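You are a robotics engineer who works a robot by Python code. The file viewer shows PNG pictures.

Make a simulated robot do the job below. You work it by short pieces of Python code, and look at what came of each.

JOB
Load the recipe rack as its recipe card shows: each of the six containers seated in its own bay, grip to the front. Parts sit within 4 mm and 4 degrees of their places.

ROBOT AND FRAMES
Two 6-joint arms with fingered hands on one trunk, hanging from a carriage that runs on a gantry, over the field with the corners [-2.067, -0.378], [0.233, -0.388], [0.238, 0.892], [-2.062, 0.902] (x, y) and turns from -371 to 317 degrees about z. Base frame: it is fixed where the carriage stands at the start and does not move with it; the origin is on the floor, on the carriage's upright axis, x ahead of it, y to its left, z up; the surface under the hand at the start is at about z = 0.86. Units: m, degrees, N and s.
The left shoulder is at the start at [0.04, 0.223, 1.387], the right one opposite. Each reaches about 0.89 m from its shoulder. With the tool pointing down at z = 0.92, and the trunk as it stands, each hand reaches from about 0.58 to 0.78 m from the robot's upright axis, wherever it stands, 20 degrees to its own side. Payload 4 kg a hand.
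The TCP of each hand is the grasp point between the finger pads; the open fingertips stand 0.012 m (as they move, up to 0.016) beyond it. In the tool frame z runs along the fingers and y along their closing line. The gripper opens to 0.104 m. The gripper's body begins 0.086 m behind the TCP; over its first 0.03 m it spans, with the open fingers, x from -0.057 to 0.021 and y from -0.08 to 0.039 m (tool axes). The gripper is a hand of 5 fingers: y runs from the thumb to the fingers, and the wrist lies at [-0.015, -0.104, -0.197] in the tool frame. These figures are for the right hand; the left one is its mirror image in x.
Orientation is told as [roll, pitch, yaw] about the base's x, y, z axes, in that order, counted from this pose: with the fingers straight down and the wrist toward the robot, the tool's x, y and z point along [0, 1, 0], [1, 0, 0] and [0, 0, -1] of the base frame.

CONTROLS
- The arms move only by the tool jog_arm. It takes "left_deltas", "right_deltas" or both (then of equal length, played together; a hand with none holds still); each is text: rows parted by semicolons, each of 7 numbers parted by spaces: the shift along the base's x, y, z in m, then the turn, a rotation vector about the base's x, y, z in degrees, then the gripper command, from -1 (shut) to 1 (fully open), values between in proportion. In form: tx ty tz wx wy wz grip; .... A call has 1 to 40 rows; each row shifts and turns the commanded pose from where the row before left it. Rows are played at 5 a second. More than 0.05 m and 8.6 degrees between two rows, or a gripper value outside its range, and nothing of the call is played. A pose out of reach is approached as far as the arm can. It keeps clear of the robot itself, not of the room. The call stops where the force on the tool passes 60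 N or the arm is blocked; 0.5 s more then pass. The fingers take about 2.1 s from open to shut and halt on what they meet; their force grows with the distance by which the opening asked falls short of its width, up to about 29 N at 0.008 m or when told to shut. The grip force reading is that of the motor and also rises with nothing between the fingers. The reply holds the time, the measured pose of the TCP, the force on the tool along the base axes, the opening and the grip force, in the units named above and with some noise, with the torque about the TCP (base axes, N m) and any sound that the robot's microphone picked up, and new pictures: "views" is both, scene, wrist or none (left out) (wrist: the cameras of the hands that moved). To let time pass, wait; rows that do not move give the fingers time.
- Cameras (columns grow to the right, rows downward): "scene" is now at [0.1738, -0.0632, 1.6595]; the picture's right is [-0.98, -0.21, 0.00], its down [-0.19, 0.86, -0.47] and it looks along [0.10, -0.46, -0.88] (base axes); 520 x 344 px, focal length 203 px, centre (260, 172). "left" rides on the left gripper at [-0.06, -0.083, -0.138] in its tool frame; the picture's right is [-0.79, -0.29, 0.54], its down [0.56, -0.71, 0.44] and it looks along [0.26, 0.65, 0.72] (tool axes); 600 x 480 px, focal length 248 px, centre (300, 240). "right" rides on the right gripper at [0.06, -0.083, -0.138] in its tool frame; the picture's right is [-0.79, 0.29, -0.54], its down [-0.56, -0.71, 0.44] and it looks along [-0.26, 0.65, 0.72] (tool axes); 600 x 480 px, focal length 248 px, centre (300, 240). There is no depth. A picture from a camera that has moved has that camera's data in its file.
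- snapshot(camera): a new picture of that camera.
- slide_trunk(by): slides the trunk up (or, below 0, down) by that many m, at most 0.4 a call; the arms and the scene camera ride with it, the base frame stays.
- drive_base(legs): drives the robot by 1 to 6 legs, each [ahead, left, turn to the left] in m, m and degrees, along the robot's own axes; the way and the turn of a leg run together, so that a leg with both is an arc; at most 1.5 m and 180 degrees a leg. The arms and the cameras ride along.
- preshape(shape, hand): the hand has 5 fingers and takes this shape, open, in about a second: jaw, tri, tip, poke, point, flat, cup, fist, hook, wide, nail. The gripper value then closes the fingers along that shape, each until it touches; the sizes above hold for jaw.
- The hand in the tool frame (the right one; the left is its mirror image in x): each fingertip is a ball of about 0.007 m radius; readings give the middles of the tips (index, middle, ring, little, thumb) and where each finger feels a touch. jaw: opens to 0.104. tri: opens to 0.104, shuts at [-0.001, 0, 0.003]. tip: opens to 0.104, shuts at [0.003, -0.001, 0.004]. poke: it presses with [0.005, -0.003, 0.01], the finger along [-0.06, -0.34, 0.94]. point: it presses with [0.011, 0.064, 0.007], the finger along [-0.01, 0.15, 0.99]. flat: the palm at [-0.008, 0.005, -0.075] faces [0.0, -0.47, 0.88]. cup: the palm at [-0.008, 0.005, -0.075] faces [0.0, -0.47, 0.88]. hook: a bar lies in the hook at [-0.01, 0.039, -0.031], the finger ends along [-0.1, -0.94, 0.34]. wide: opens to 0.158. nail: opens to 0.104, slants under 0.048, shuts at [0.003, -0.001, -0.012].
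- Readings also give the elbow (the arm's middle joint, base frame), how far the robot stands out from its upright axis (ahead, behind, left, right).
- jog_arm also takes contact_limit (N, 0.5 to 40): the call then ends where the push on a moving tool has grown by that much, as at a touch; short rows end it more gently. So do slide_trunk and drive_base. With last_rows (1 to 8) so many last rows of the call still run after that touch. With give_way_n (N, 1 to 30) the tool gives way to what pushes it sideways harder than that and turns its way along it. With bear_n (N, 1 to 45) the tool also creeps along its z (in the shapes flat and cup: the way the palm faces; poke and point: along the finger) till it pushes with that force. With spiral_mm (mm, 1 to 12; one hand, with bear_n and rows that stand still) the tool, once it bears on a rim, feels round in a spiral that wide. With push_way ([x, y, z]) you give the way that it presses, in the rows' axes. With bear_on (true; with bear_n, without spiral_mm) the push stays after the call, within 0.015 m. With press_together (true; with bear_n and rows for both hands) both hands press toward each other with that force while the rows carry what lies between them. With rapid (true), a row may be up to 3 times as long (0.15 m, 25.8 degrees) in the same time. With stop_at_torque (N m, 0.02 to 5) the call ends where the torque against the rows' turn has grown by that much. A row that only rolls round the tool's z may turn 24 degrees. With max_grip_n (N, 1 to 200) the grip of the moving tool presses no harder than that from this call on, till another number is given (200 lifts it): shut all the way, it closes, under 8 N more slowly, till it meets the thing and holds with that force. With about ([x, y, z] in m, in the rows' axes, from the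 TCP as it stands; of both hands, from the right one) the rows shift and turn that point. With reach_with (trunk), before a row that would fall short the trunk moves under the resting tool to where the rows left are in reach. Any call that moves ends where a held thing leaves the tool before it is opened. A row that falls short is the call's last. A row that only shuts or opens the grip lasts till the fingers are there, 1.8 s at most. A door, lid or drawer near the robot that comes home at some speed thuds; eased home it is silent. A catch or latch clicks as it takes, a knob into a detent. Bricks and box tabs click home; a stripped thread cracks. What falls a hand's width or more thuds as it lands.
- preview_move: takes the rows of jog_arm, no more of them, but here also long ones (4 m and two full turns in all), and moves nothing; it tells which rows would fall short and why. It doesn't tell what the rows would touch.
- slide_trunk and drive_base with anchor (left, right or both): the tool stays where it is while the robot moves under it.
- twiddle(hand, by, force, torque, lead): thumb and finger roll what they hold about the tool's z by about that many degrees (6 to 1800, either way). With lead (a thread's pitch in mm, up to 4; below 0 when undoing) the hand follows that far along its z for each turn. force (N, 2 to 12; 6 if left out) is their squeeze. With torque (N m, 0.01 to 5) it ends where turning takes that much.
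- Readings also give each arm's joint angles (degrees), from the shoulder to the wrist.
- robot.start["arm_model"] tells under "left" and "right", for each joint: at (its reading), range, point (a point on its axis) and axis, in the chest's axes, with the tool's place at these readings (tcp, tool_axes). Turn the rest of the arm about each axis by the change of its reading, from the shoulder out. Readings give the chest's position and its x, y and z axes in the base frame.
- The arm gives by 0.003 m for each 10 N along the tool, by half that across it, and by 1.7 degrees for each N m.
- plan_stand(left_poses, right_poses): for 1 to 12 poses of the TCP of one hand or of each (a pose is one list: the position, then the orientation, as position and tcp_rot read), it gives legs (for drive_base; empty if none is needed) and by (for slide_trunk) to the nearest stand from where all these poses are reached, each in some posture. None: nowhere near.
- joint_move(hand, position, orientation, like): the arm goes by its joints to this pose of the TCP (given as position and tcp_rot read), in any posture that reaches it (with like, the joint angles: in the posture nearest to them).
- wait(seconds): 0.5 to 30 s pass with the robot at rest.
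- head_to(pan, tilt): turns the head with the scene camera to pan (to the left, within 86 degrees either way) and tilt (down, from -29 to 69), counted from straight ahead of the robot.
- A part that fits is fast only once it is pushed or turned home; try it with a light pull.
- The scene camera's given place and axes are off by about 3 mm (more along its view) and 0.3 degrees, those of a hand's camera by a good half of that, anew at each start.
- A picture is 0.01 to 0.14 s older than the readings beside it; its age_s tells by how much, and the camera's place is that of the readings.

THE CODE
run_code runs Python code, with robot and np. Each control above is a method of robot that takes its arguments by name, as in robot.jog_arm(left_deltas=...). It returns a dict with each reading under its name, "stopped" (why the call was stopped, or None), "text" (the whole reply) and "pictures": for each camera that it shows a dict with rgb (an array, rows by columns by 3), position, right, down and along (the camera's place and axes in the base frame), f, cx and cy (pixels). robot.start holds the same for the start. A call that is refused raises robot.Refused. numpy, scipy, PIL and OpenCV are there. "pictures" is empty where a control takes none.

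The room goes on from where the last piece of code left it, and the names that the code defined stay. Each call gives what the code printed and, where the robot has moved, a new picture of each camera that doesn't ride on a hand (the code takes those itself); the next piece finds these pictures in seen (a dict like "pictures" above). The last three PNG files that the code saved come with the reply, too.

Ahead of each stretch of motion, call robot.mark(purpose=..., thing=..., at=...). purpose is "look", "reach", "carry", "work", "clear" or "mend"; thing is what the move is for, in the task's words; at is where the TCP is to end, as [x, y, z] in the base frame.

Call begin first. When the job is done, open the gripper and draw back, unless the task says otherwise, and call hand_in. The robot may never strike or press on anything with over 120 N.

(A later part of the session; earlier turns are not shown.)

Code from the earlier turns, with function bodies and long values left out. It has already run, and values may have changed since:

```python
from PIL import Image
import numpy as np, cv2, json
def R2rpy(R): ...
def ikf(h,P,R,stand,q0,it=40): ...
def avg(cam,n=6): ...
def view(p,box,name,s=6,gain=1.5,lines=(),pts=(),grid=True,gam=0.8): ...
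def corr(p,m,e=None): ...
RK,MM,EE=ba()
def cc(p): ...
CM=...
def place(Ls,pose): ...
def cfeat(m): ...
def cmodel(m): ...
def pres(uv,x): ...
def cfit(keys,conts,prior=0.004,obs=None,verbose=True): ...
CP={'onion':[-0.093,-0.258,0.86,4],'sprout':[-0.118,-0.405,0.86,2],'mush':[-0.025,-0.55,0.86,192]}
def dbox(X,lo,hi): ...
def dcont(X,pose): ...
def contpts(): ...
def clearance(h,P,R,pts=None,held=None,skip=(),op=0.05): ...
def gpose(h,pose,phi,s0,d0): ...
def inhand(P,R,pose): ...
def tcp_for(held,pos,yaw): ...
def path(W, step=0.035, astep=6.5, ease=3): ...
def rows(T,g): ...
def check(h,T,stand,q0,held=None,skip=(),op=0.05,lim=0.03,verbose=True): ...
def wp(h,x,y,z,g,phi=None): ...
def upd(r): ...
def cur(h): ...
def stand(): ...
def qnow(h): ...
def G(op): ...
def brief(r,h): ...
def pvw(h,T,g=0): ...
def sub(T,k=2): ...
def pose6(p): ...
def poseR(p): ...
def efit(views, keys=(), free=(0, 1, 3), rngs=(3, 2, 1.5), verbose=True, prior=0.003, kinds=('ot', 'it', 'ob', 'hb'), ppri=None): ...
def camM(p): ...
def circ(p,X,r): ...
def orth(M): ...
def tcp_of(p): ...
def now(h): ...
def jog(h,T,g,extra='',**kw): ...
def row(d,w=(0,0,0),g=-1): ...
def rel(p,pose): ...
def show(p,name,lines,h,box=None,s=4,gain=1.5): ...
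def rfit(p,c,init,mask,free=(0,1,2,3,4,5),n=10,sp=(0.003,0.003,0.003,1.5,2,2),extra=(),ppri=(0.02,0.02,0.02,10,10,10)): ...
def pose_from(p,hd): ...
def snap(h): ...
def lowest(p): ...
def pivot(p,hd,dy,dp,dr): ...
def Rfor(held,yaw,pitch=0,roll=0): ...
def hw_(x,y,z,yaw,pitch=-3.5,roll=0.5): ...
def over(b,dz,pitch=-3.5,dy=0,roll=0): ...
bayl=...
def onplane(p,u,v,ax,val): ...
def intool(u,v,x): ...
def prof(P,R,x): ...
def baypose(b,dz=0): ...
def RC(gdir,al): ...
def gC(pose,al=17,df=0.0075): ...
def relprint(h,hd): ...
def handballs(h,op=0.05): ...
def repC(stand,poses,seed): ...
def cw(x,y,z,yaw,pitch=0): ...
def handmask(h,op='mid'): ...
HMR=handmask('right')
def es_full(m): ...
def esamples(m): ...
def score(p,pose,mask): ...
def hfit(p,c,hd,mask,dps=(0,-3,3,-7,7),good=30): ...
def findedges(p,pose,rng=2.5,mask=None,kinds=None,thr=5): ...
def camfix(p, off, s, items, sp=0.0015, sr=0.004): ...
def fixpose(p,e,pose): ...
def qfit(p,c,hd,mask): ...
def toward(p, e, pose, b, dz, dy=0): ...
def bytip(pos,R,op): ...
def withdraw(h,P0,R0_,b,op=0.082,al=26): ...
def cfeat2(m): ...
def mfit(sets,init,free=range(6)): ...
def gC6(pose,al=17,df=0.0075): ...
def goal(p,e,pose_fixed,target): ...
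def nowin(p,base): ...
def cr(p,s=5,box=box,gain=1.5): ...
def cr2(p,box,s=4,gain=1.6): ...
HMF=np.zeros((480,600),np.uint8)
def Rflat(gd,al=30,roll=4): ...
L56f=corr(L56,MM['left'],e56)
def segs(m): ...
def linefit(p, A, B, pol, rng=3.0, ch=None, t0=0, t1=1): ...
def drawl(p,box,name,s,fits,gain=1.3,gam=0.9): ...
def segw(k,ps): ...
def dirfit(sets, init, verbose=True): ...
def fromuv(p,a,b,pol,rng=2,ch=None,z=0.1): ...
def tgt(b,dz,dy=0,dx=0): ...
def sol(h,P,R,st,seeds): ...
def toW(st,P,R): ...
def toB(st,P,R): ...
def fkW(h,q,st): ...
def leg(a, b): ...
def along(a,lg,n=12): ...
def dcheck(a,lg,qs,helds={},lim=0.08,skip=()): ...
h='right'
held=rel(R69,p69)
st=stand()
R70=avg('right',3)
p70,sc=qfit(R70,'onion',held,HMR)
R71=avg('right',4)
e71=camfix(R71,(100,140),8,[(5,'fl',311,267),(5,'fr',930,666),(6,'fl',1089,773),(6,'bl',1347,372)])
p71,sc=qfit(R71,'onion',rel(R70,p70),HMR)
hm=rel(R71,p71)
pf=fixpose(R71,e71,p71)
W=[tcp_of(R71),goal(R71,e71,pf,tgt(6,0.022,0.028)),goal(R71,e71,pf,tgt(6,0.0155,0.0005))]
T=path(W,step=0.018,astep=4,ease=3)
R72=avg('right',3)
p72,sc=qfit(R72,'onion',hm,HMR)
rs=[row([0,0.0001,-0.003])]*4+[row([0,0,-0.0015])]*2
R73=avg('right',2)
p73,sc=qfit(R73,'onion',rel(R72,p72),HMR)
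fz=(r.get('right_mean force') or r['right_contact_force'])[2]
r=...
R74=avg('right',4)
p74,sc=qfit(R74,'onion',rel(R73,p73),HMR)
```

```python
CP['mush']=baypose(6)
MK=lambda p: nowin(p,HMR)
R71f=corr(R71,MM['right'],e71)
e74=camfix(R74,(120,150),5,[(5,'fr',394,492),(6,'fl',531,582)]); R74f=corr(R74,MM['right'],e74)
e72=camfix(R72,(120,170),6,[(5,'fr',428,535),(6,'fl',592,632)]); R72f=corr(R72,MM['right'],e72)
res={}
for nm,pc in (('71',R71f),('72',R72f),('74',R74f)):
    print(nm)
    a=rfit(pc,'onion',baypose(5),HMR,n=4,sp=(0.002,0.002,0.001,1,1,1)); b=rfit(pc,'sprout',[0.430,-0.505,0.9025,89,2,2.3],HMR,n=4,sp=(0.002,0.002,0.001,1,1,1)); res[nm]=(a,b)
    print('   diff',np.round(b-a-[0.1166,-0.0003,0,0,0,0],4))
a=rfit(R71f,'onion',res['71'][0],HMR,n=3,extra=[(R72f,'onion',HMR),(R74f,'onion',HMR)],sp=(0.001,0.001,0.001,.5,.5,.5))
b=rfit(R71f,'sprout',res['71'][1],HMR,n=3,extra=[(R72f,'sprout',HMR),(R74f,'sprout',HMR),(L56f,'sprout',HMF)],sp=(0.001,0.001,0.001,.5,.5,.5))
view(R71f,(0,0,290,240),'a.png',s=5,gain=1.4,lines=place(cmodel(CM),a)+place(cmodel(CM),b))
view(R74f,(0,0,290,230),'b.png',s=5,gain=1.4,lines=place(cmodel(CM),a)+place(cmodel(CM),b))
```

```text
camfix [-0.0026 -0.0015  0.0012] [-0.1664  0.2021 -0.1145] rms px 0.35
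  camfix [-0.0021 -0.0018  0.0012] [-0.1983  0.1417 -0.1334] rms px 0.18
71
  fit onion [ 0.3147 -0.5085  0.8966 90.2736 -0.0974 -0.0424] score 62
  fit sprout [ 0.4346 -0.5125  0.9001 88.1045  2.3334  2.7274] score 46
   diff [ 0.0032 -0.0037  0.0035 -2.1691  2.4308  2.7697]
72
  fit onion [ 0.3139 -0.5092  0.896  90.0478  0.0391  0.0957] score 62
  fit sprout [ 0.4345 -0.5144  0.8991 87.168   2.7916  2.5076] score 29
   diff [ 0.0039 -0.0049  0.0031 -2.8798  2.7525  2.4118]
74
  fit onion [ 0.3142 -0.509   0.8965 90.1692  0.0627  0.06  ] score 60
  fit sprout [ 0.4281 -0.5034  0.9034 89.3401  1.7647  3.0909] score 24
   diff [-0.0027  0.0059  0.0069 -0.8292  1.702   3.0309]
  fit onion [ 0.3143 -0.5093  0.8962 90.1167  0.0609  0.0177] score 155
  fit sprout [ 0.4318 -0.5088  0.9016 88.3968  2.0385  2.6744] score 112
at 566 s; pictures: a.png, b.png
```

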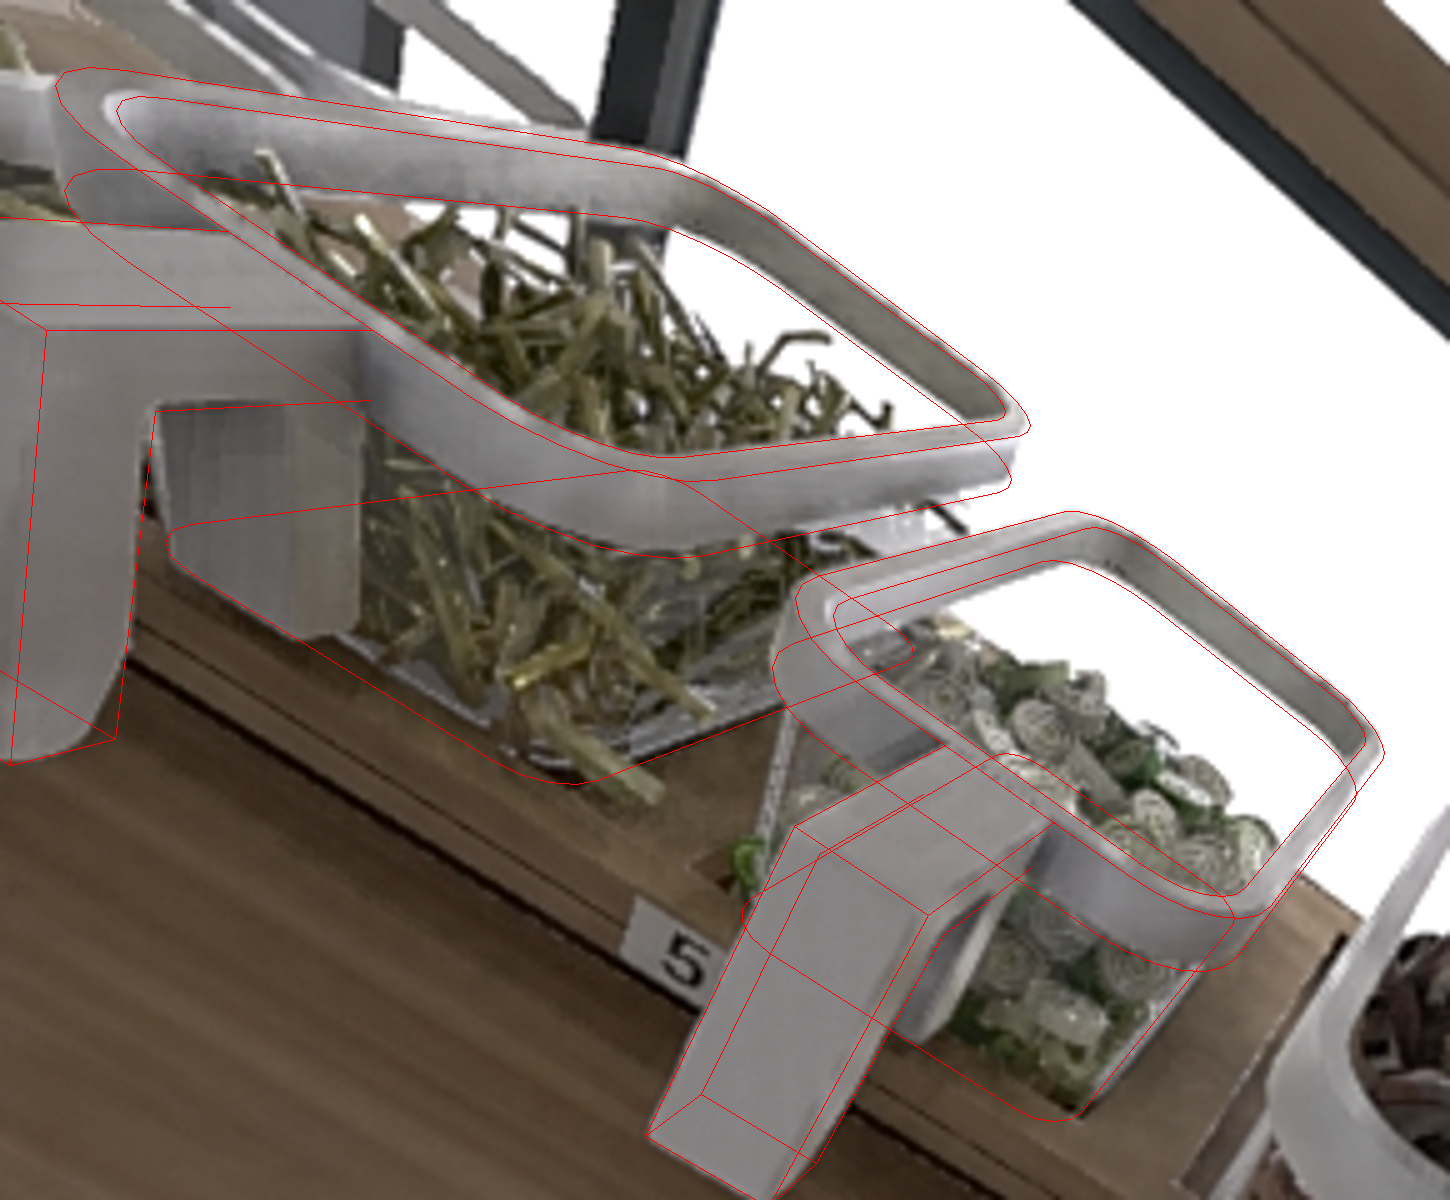

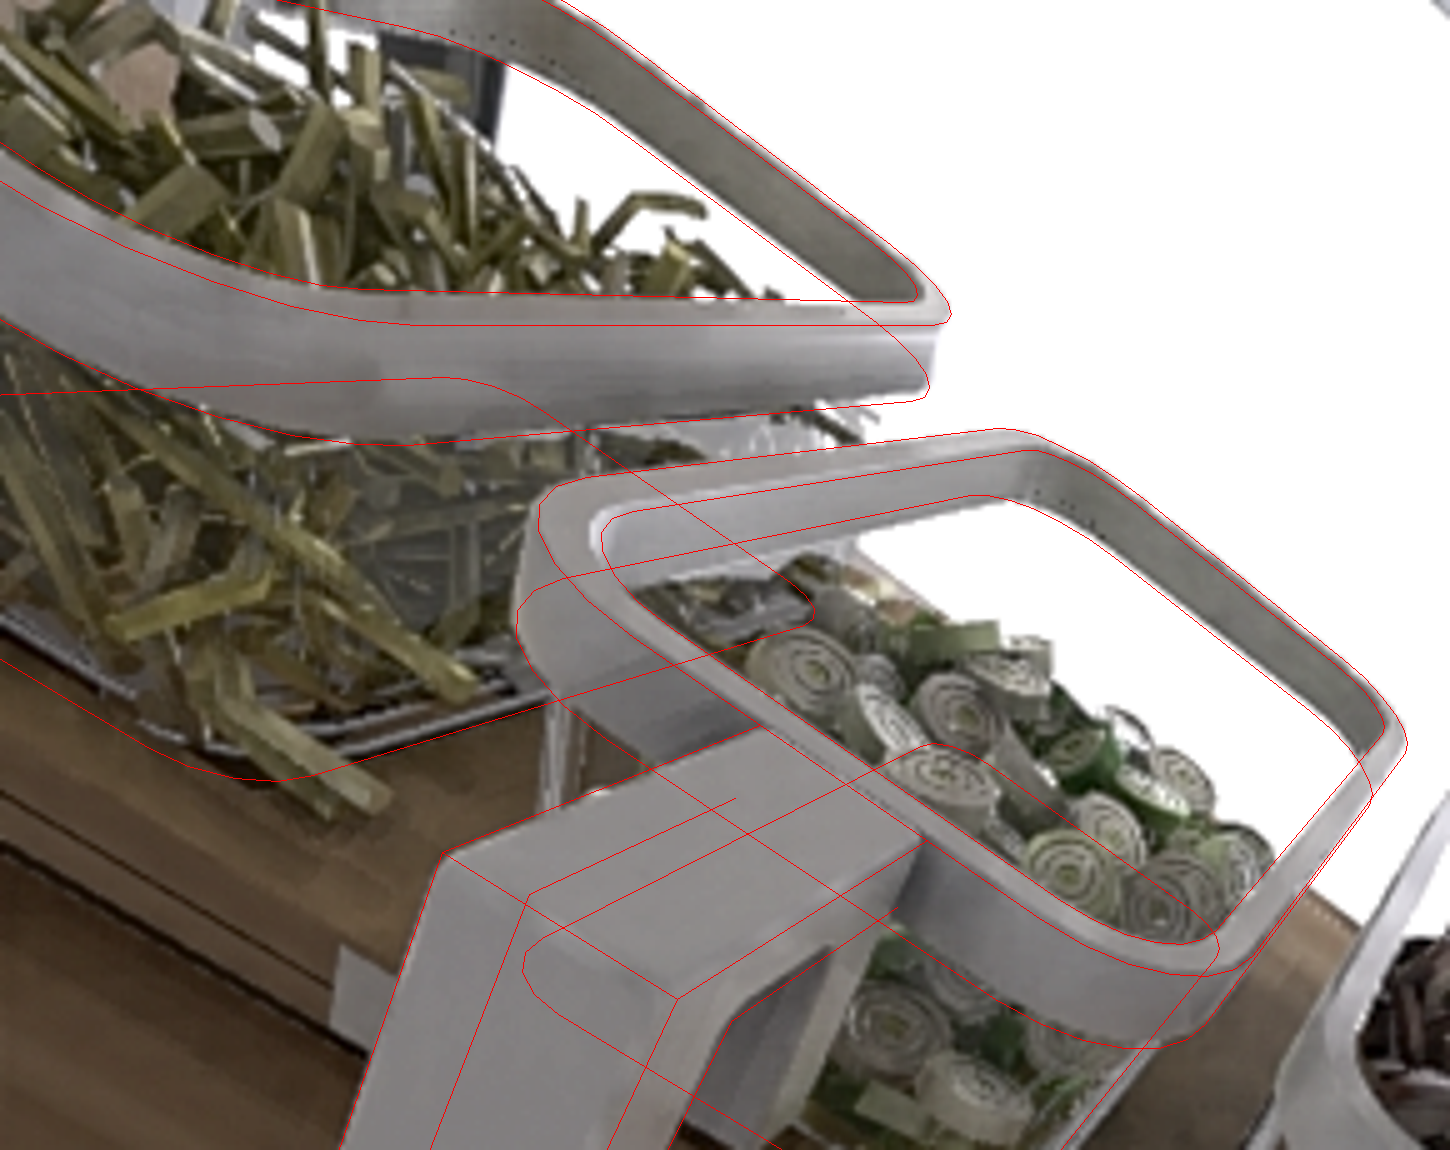

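```python
SHAPE={'left':'jaw','right':'jaw'}
_hb0=globals().get('_hb0',handballs)
FLAT=np.array([[0.015,0.0965,-0.0254],[-0.01,0.1056,-0.0187],[-0.0352,0.0973,-0.0239],[-0.0587,0.0759,-0.0363],[0.0405,0.0562,-0.0469]])
def handballs(h,op=0.05):
    if SHAPE[h]!='flat': return _hb0(h,op)
    B=[]
    for t,x in zip(FLAT[:4],(0.009,-0.01,-0.029,-0.048)):
        m=np.array([x,0.028,-0.074])
        for s,r in ((1,0.007),(0.8,0.008),(0.6,0.008),(0.4,0.009),(0.2,0.01),(0,0.013)): B.append((*(m+(t-m)*s),r))
        B+=[(x*0.9-0.002,-0.005,-0.093,0.017),(x*0.7-0.004,-0.04,-0.117,0.022)]
    m=np.array([0.012,-0.035,-0.098])
    for s,r in ((1,0.008),(0.75,0.01),(0.5,0.014),(0.25,0.018),(0,0.02)): B.append((*(m+(FLAT[4]-m)*s),r))
    B+=[(-0.015,-0.07,-0.152,0.04),(-0.015,-0.104,-0.197,0.058),(0.06,-0.083,-0.138,0.022)]
    B=np.array(B)
    if h=='left': B[:,0]*=-1
    return B
h='right'; st=stand(); P0,R0_=now(h)
DX=np.array([0.0025,0.001,-0.001])   # this stand's readings minus the rack's frame
CP['sprout']=[0.4315,-0.506,0.9035,88.5]
W=withdraw(h,P0,R0_,6,al=24)[:3]; W=[W[0]]+[(w[0]+DX*[1,0,0],w[1]) for w in W[1:]]
W+=[bytip([0.207,-0.385,1.018],RC(95,24),0.082),(np.array([0.235,-0.295,0.985]),RC(112,27))]
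T=path(W,step=0.022,astep=5); Q=check(h,T,st,qnow(h),skip=('mush',),op=0.08); print(Q[::2].round())
SHAPE['right']='flat'
def byfinger(pos,gd,al,back=0.012):
    R=RC(gd,al); t=FLAT[1]-back*np.array([0,0.82,0.57]); return (np.array(pos)-R@t,R)
for gd in (112,120,128):
    c=np.array([0.3865,-0.54,0.982+0.008])+DX
    W3=[T[-1],byfinger([0.33,-0.435,1.012],gd,27),byfinger(c+[-0.012,0.025,0.012],gd,24),byfinger(c+[0,0,0.004],gd,20)]
    T3=path(W3,step=0.022,astep=5); Q3=check(h,T3,st,Q[-1],lim=0.03); print(gd,Q3[-1].round(),W3[-1][0])
    P,R=byfinger(c-[0,0,0.012],gd,20); print((FLAT@R.T+P).round(3)); print(ikf(h,P,R,st,Q3[-1])[0].round())
SHAPE['right']='jaw'
```

```text
tip [ 0.2026 -0.4486  0.9649] inner wall y -0.43145094448822374 top 0.9728438843632128
n 12 margin 35 err 0.0001 qmin [ -7.  15.   0.  84. -28. -56.  31.] qmax [ 13.  17.   0. 109. -14. -42.  51.] maxstep 5.0 
    {('hand', 'upboard'): (0.022, 3), ('hand', 'postR'): (0.015, 3)}
[[ 13.  17.   0.  84. -17. -56.  44.]
 [ 12.  17.   0.  85. -21. -54.  47.]
 [  7.  16.   0.  90. -28. -52.  51.]
 [  3.  16.   0. 101. -24. -56.  46.]
 [ -3.  15.   0. 108. -20. -52.  40.]
 [ -6.  15.   0. 109. -16. -46.  34.]
 [ -7.  15.   0. 109. -14. -42.  31.]]
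n 14 margin 30 err 0.0001 qmin [ -7.   7.   0.  48. -19. -42.  24.] qmax [ 36.  15.   0. 109. -14. -28.  31.] maxstep 7.0 
    {('hand', 'sprout'): (0.006, 14), ('hand', 'onion'): (0.013, 14), ('hand', 'upboard'): (0.025, 14)}
112 [ 36.   7.   0.  48. -15. -29.  24.] [ 0.3678 -0.4599  0.9362]
[[ 0.412 -0.53   0.977]
 [ 0.393 -0.55   0.974]
 [ 0.366 -0.55   0.976]
 [ 0.335 -0.537  0.98 ]
 [ 0.419 -0.479  0.984]]
[ 36.   7.   0.  44. -17. -25.  26.]
n 13 margin 33 err 0.0001 qmin [ -7.  10.   0.  52. -14. -42.   4.] qmax [ 35.  15.   0. 109.   5. -29.  31.] maxstep 7.0 
    {('hand', 'onion'): (0.013, 13), ('hand', 'sprout'): (0.006, 13), ('hand', 'upboard'): (0.013, 13), ('wrist', 'upboard'): (0.03, 13)}
120 [ 35.  10.   0.  52.   5. -31.   4.] [ 0.357  -0.4636  0.9362]
[[ 0.411 -0.527  0.977]
 [ 0.395 -0.549  0.974]
 [ 0.368 -0.553  0.976]
 [ 0.336 -0.544  0.98 ]
 [ 0.41  -0.475  0.984]]
[ 36.  10.   0.  48.   5. -27.   3.]
n 13 margin 35 err 0.0001 qmin [ -7.  14.   0.  52. -14. -42. -15.] qmax [ 36.  18.   0. 109.  24. -32.  31.] maxstep 8.0 
    {('hand', 'onion'): (0.014, 13), ('hand', 'sprout'): (0.006, 13), ('hand', 'upboard'): (-0.0, 13), ('wrist', 'upboard'): (0.01, 13), ('fore', 'upboard'): (0.013, 13)}
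128 [ 36.  14.   0.  52.  24. -33. -15.] [ 0.3469 -0.4688  0.9362]
[[ 0.409 -0.524  0.977]
 [ 0.396 -0.548  0.974]
 [ 0.37  -0.556  0.976]
 [ 0.337 -0.551  0.98 ]
 [ 0.401 -0.473  0.984]]
[ 37.  14.   0.  48.  26. -30. -18.]
at 571 s; pictures: none, as the robot has not moved
```

```python
robot.mark(purpose='clear',thing='mushroom container',at=[float(x) for x in T[-1][0]])
r=jog(h,T,G(0.08))
gd=115; c=np.array([0.3865,-0.535,0.982+0.008])+DX*0.6
Wp=byfinger(c+[0,0,0.004],gd,22,0.018)
robot.mark(purpose='mend',thing='bean sprouts container, press its back corner home in bay 4',at=[float(x) for x in Wp[0]-[0,0,0.013]])
r=upd(robot.preshape(shape='flat',hand='right')); brief(r,h); SHAPE['right']='flat'
R75=avg('right',2); P0,R0_=tcp_of(R75)
W3=[(P0,R0_),byfinger([0.33,-0.43,1.014],gd,27,0.018),byfinger(c+[-0.012,0.025,0.013],gd,25,0.018),Wp]
T3=path(W3,step=0.022,astep=5); Q3=check(h,T3,st,qnow(h),lim=0.03)
r=jog(h,T3,1)
R76=avg('right',3)
show(R76,'a.png',place(cmodel(CM),b)[:3],'right',box=(40,60,440,420),s=3)
view(cc(R75),(0,30,450,400),'b.png',s=3,gain=1.4)
```

```text
stopped None | t 574.0 {'position': [0.2356, -0.2972, 0.9862], 'tcp_rot': [0.1, -27.0, -68.0], 'contact_force': [-0.4, 0.4, 0.6], 'wrist_torque': [0.0, -0.02, 0.03], 'opening': 0.0793, 'grip_force': 0.0, 'shape': 'jaw', 'fingertips': [[0.0108, 0.0465, 0.0035], [-0.0097, 0.0473, 0.0043], [-0.0298, 0.0469, 0.0007], [-0.0525, 0.0454, -0.0136], [0.0003, -0.047, 0.0032]], 'joint angles': [-6.8, 14.8, 0.0, 108.9, -13.2, -42.7, 31.1], "joints allow a turn about the tool's z of": [130.0, -150.0]}
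["right joints allow a turn about the tool's z of: [130.0, -150.0]"]
  at [ 0.2355 -0.2955  0.9871] [  0.0932 -27.0329 -67.9418] off [ 0.0005 -0.0005  0.0021] [ 0.0006 -0.0893  0.1006]
stopped None | t 575.8 {'position': [0.2356, -0.2973, 0.9861], 'tcp_rot': [0.2, -26.8, -68.1], 'contact_force': [0.3, -0.4, -0.2], 'wrist_torque': [0.01, 0.0, 0.03], 'opening': 0.096, 'grip_force': 0.1, 'shape': 'flat', 'fingertips': [[0.015, 0.0906, -0.0195], [-0.0106, 0.1044, -0.0173], [-0.0352, 0.0921, -0.0192], [-0.0587, 0.0694, -0.0299], [0.0459, 0.0534, -0.0447]], 'joint angles': [-6.8, 14.8, 0.0, 108.9, -13.2, -42.7, 31.2]}
n 14 margin 31 err 0.0001 qmin [ -7.   8.   0.  48. -13. -43.  18.] qmax [ 35.  15.   0. 109.  -9. -25.  31.] maxstep 7.0 
    {('hand', 'sprout'): (0.006, 14), ('hand', 'onion'): (0.013, 14), ('hand', 'upboard'): (0.025, 14)}
stopped None | t 580.7 {'position': [0.3655, -0.4644, 0.9296], 'tcp_rot': [-0.2, -22.0, -65.3], 'contact_force': [0.5, 0.1, 0.6], 'wrist_torque': [-0.01, 0.02, -0.01], 'opening': 0.096, 'grip_force': 0.2, 'shape': 'flat', 'fingertips': [[0.0149, 0.0962, -0.0236], [-0.0103, 0.1067, -0.0189], [-0.0344, 0.0966, -0.0247], [-0.0595, 0.0712, -0.0319], [0.0406, 0.0575, -0.0468]], 'joint angles': [35.6, 7.5, 0.0, 46.3, -11.3, -24.4, 20.1], "joints allow a turn about the tool's z of": [0.0, 0.0]}
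["right joints allow a turn about the tool's z of: [0.0, 0.0]"]
  at [ 0.3654 -0.4639  0.9298] [ -0.3271 -22.1853 -65.1464] off [-0.0006 -0.0003 -0.0028] [-0.2958  0.1968 -0.2694]
at 583 s; pictures: scene, a.png, b.png
```

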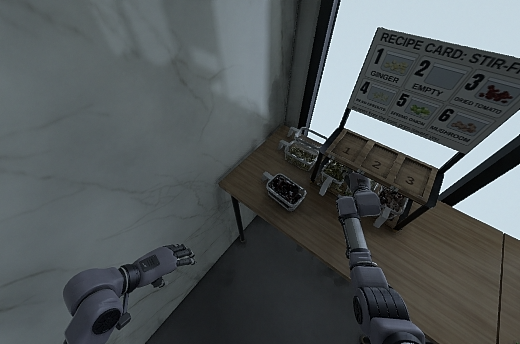

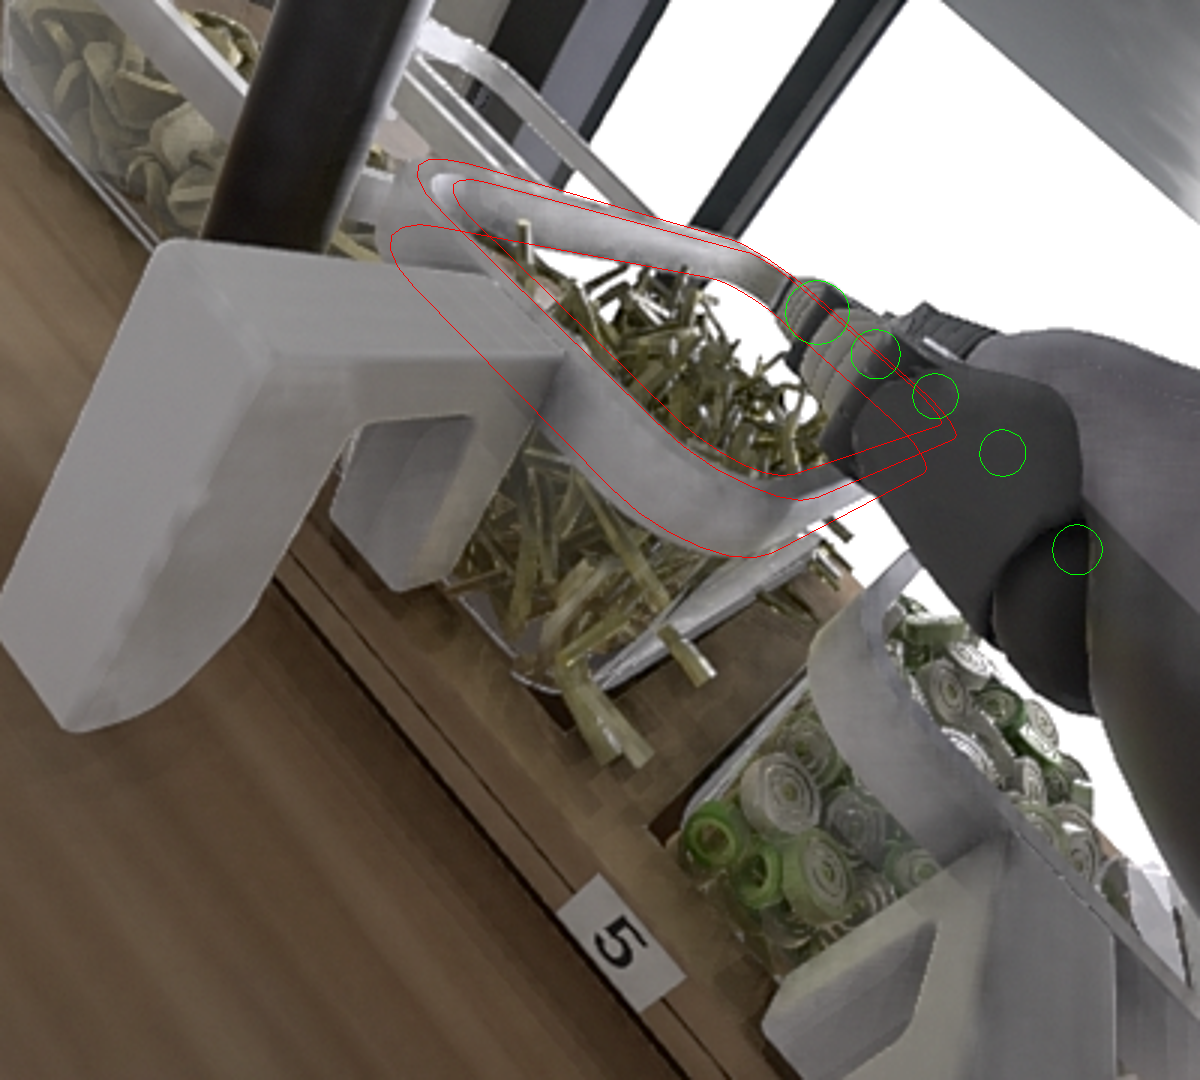

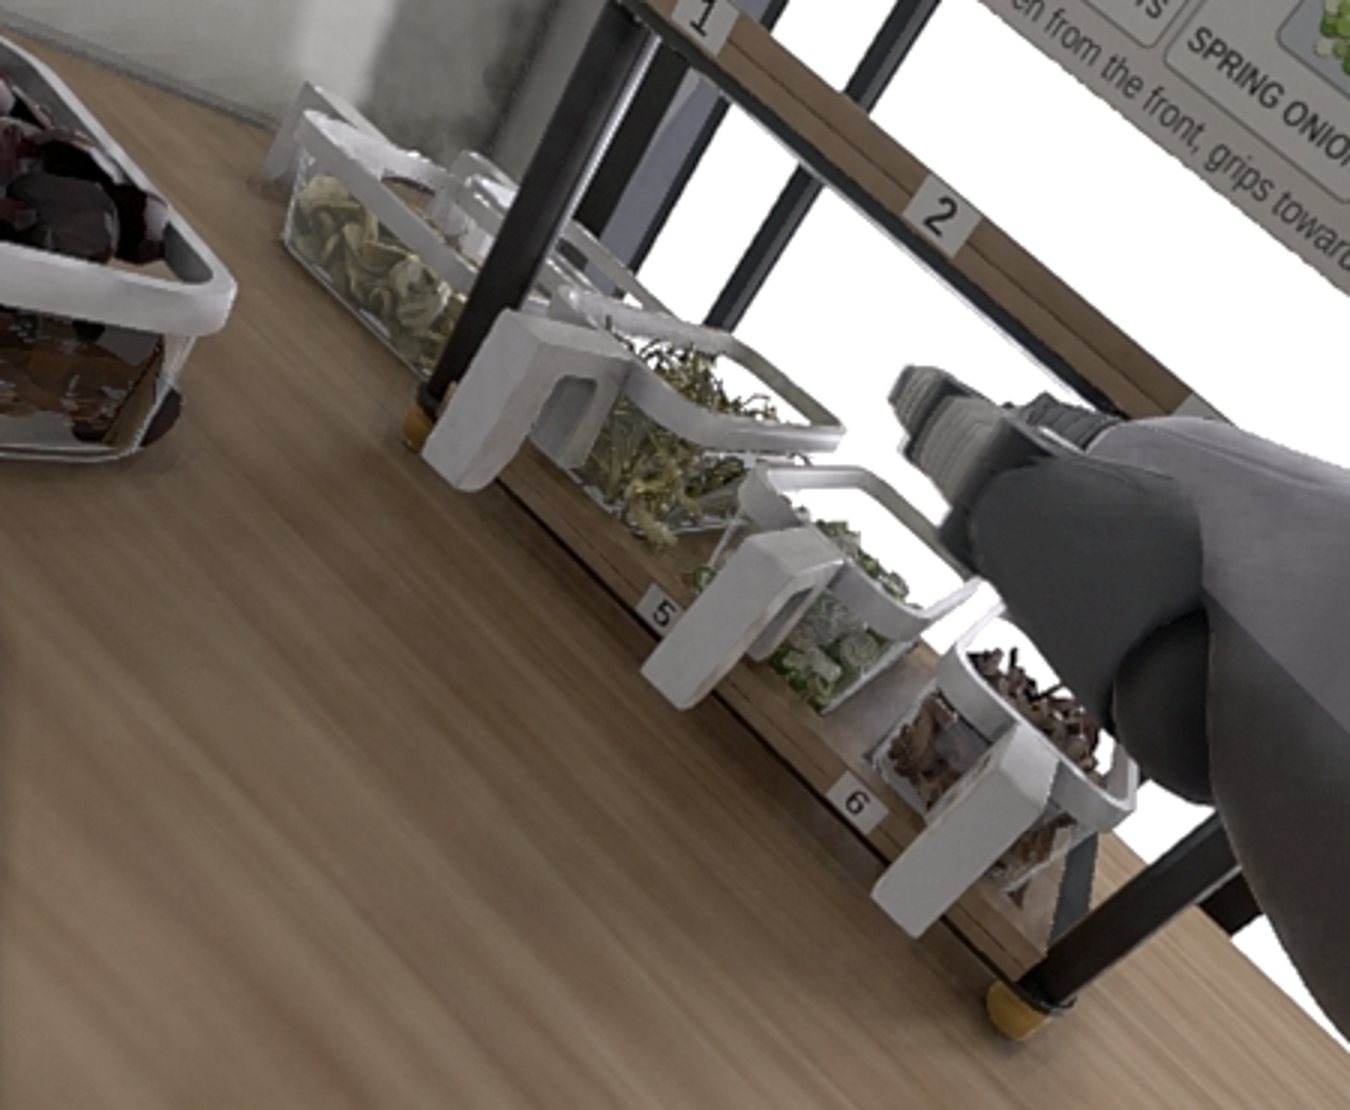

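```python
r=upd(robot.jog_arm(right_deltas='; '.join([row([0,0,0],g=1)]*15),bear_n=16,push_way=[0,0,-1])); brief(r,h)
R77=avg('right',3); print(tcp_of(R77)[0])
bx=(170,190,350,340)
Image.fromarray(np.concatenate([cr2(p,bx,5,1.6) for p in (R76,R77)],1)).save('a.png')
p77=rfit(cc(R77),'sprout',[0.433,-0.507,0.898,89.5,0.5,1],np.ascontiguousarray(HMF[:,::-1]),n=5,sp=(0.002,0.002,0.002,1,1,1))
p76=rfit(cc(R76),'sprout',b,np.ascontiguousarray(HMF[:,::-1]),n=5,sp=(0.002,0.002,0.002,1,1,1))
show(R77,'b.png',place(cmodel(CM),p77),'right',box=(20,60,440,420),s=3)
```

```text
stopped None | t 591.2 {'position': [0.3699, -0.4709, 0.9104], 'tcp_rot': [-0.6, -24.4, -64.4], 'contact_force': [1.3, -0.2, 16.3], 'mean force': [0.77, 0.86, 10.65], 'wrist_torque': [-0.65, -0.1, 0.31], 'opening': 0.096, 'grip_force': 0.0, 'shape': 'flat', 'fingertips': [[0.0149, 0.0962, -0.0236], [-0.01, 0.1054, -0.0196], [-0.0344, 0.0966, -0.0247], [-0.0586, 0.0721, -0.033], [0.0412, 0.0574, -0.0467]], 'touch': [None, [-0.0126, 0.0876, -0.0309], [-0.0381, 0.0919, -0.0261], None, [0.025, 0.0061, -0.0654]], 'joint angles': [37.8, 7.4, 0.0, 36.0, -17.7, -14.4, 25.8], "joints allow a turn about the tool's z of": [0.0, 0.0]}
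["right joints allow a turn about the tool's z of: [0.0, 0.0]"]
[ 0.3696 -0.469   0.9102]
  fit sprout [ 0.4336 -0.5063  0.899  89.3047  1.9222  0.4444] score 36
  fit sprout [ 0.4333 -0.5067  0.901  88.3052  2.6869  2.4223] score 33
at 593 s; pictures: scene, a.png, b.png
```

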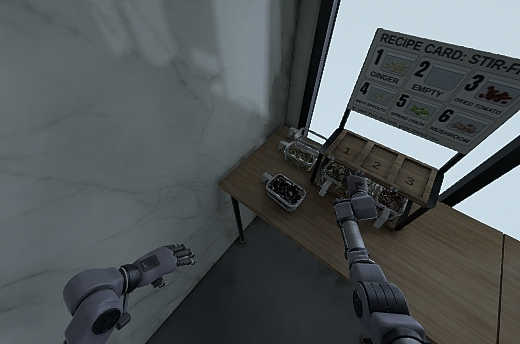

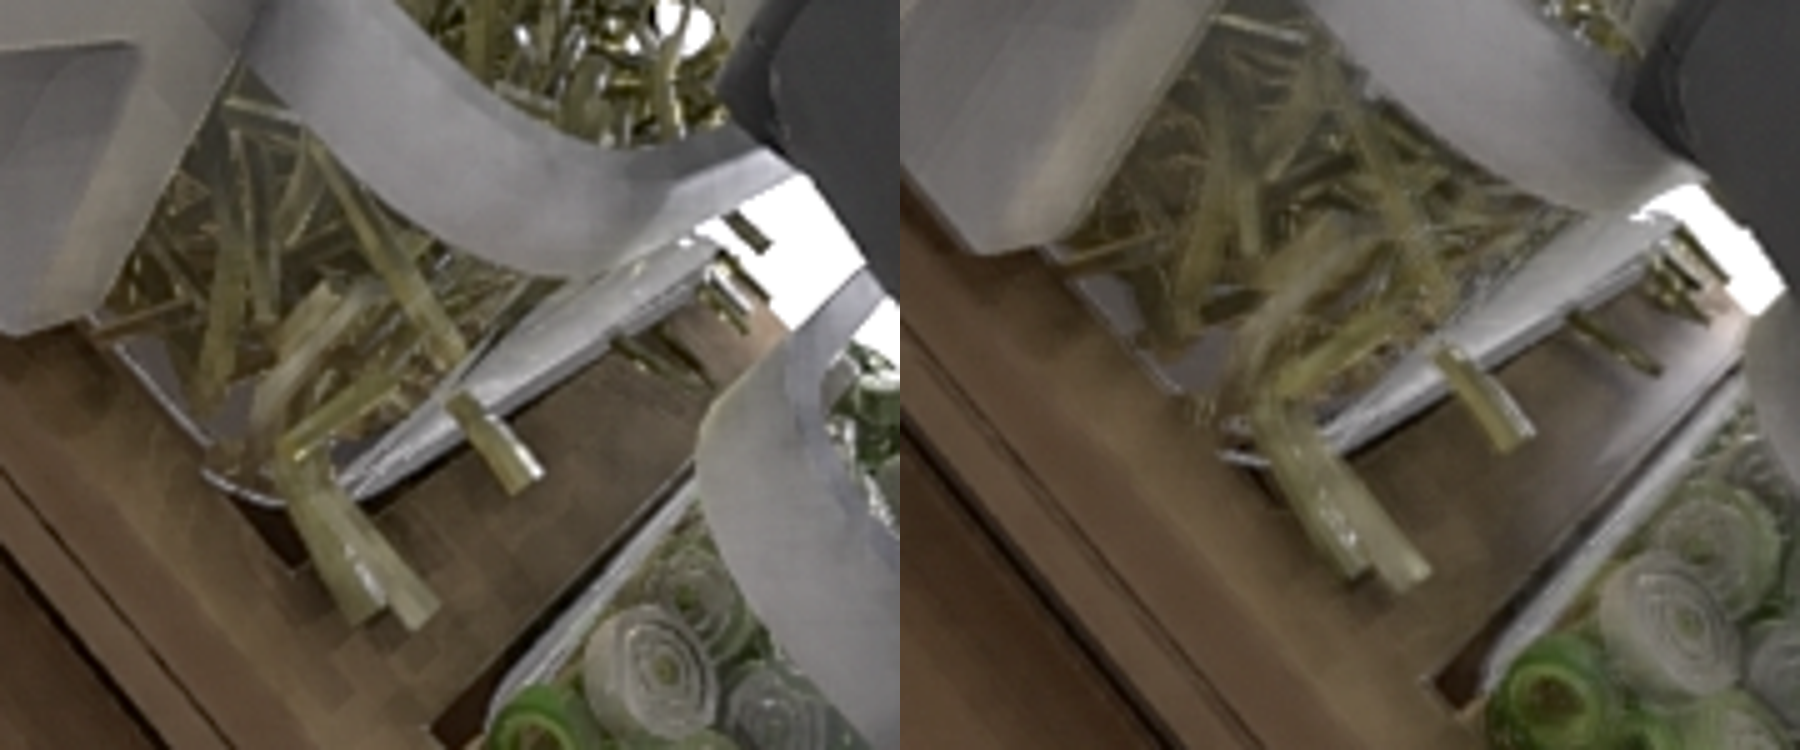

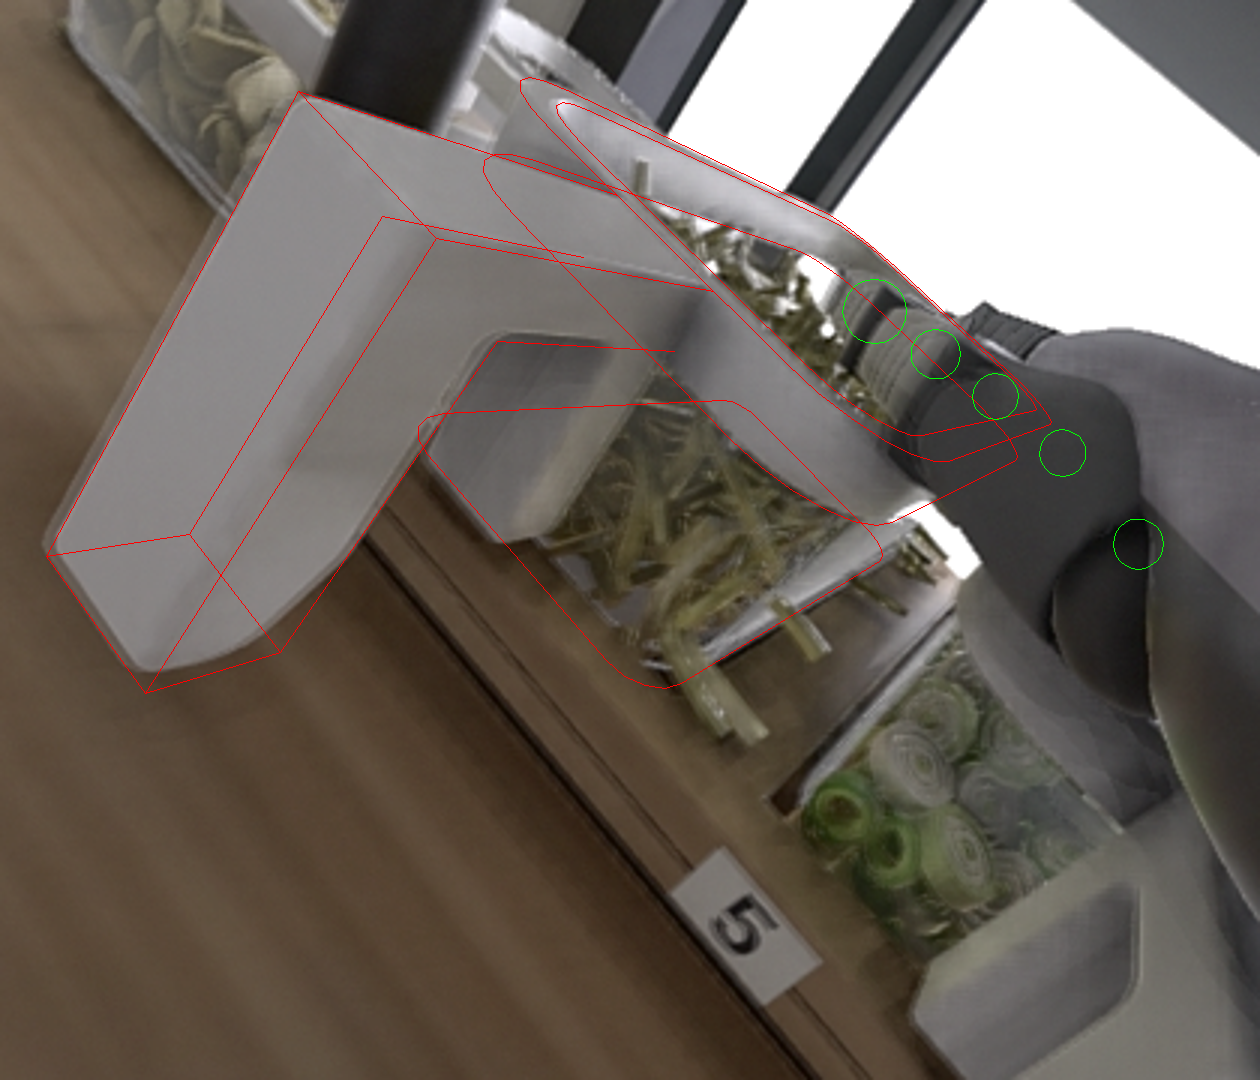

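```python
HMFR=np.ascontiguousarray(HMF[:,::-1])
Ra_=snap('right'); r=upd(robot.wait(seconds=4)); brief(r,h); Rb_=snap('right')
d=np.abs(Ra_['rgb'].astype(int)-Rb_['rgb']).max(2); Image.fromarray(np.clip(d*4,0,255).astype(np.uint8)).resize((1200,960)).save('a.png')
R78=Rb_
p78=rfit(cc(R78),'sprout',p77,HMFR,n=4,sp=(0.002,0.002,0.002,1,1,1))
show(R78,'b.png',place(cmodel(CM),p78)+bayl((4,5)),'right',box=(20,60,440,420),s=3)
view(cc(R78),(190,190,360,340),'c.png',s=8,gain=1.7)
```

```text
stopped None | t 602.1 {'position': [0.3708, -0.4715, 0.9094], 'tcp_rot': [-0.4, -23.3, -64.7], 'contact_force': [4.8, -2.3, 12.9], 'mean force': [2.36, 0.76, 15.08], 'wrist_torque': [-0.12, 0.26, 0.34], 'opening': 0.096, 'grip_force': 0.1, 'shape': 'flat', 'fingertips': [[0.0149, 0.0962, -0.0236], [-0.01, 0.1054, -0.0196], [-0.0344, 0.0966, -0.0247], [-0.0591, 0.0732, -0.0351], [0.0419, 0.0562, -0.0476]], 'touch': [None, [-0.014, 0.0859, -0.0335], [-0.0377, 0.09, -0.0286], None, [0.0235, 0.0072, -0.0645]], 'joint angles': [38.3, 7.2, 0.0, 35.5, -18.0, -15.3, 26.2]}
  fit sprout [ 0.4335 -0.5066  0.8985 88.7891  1.4931 -0.3804] score 32
at 603 s; pictures: scene, a.png, b.png, c.png
```

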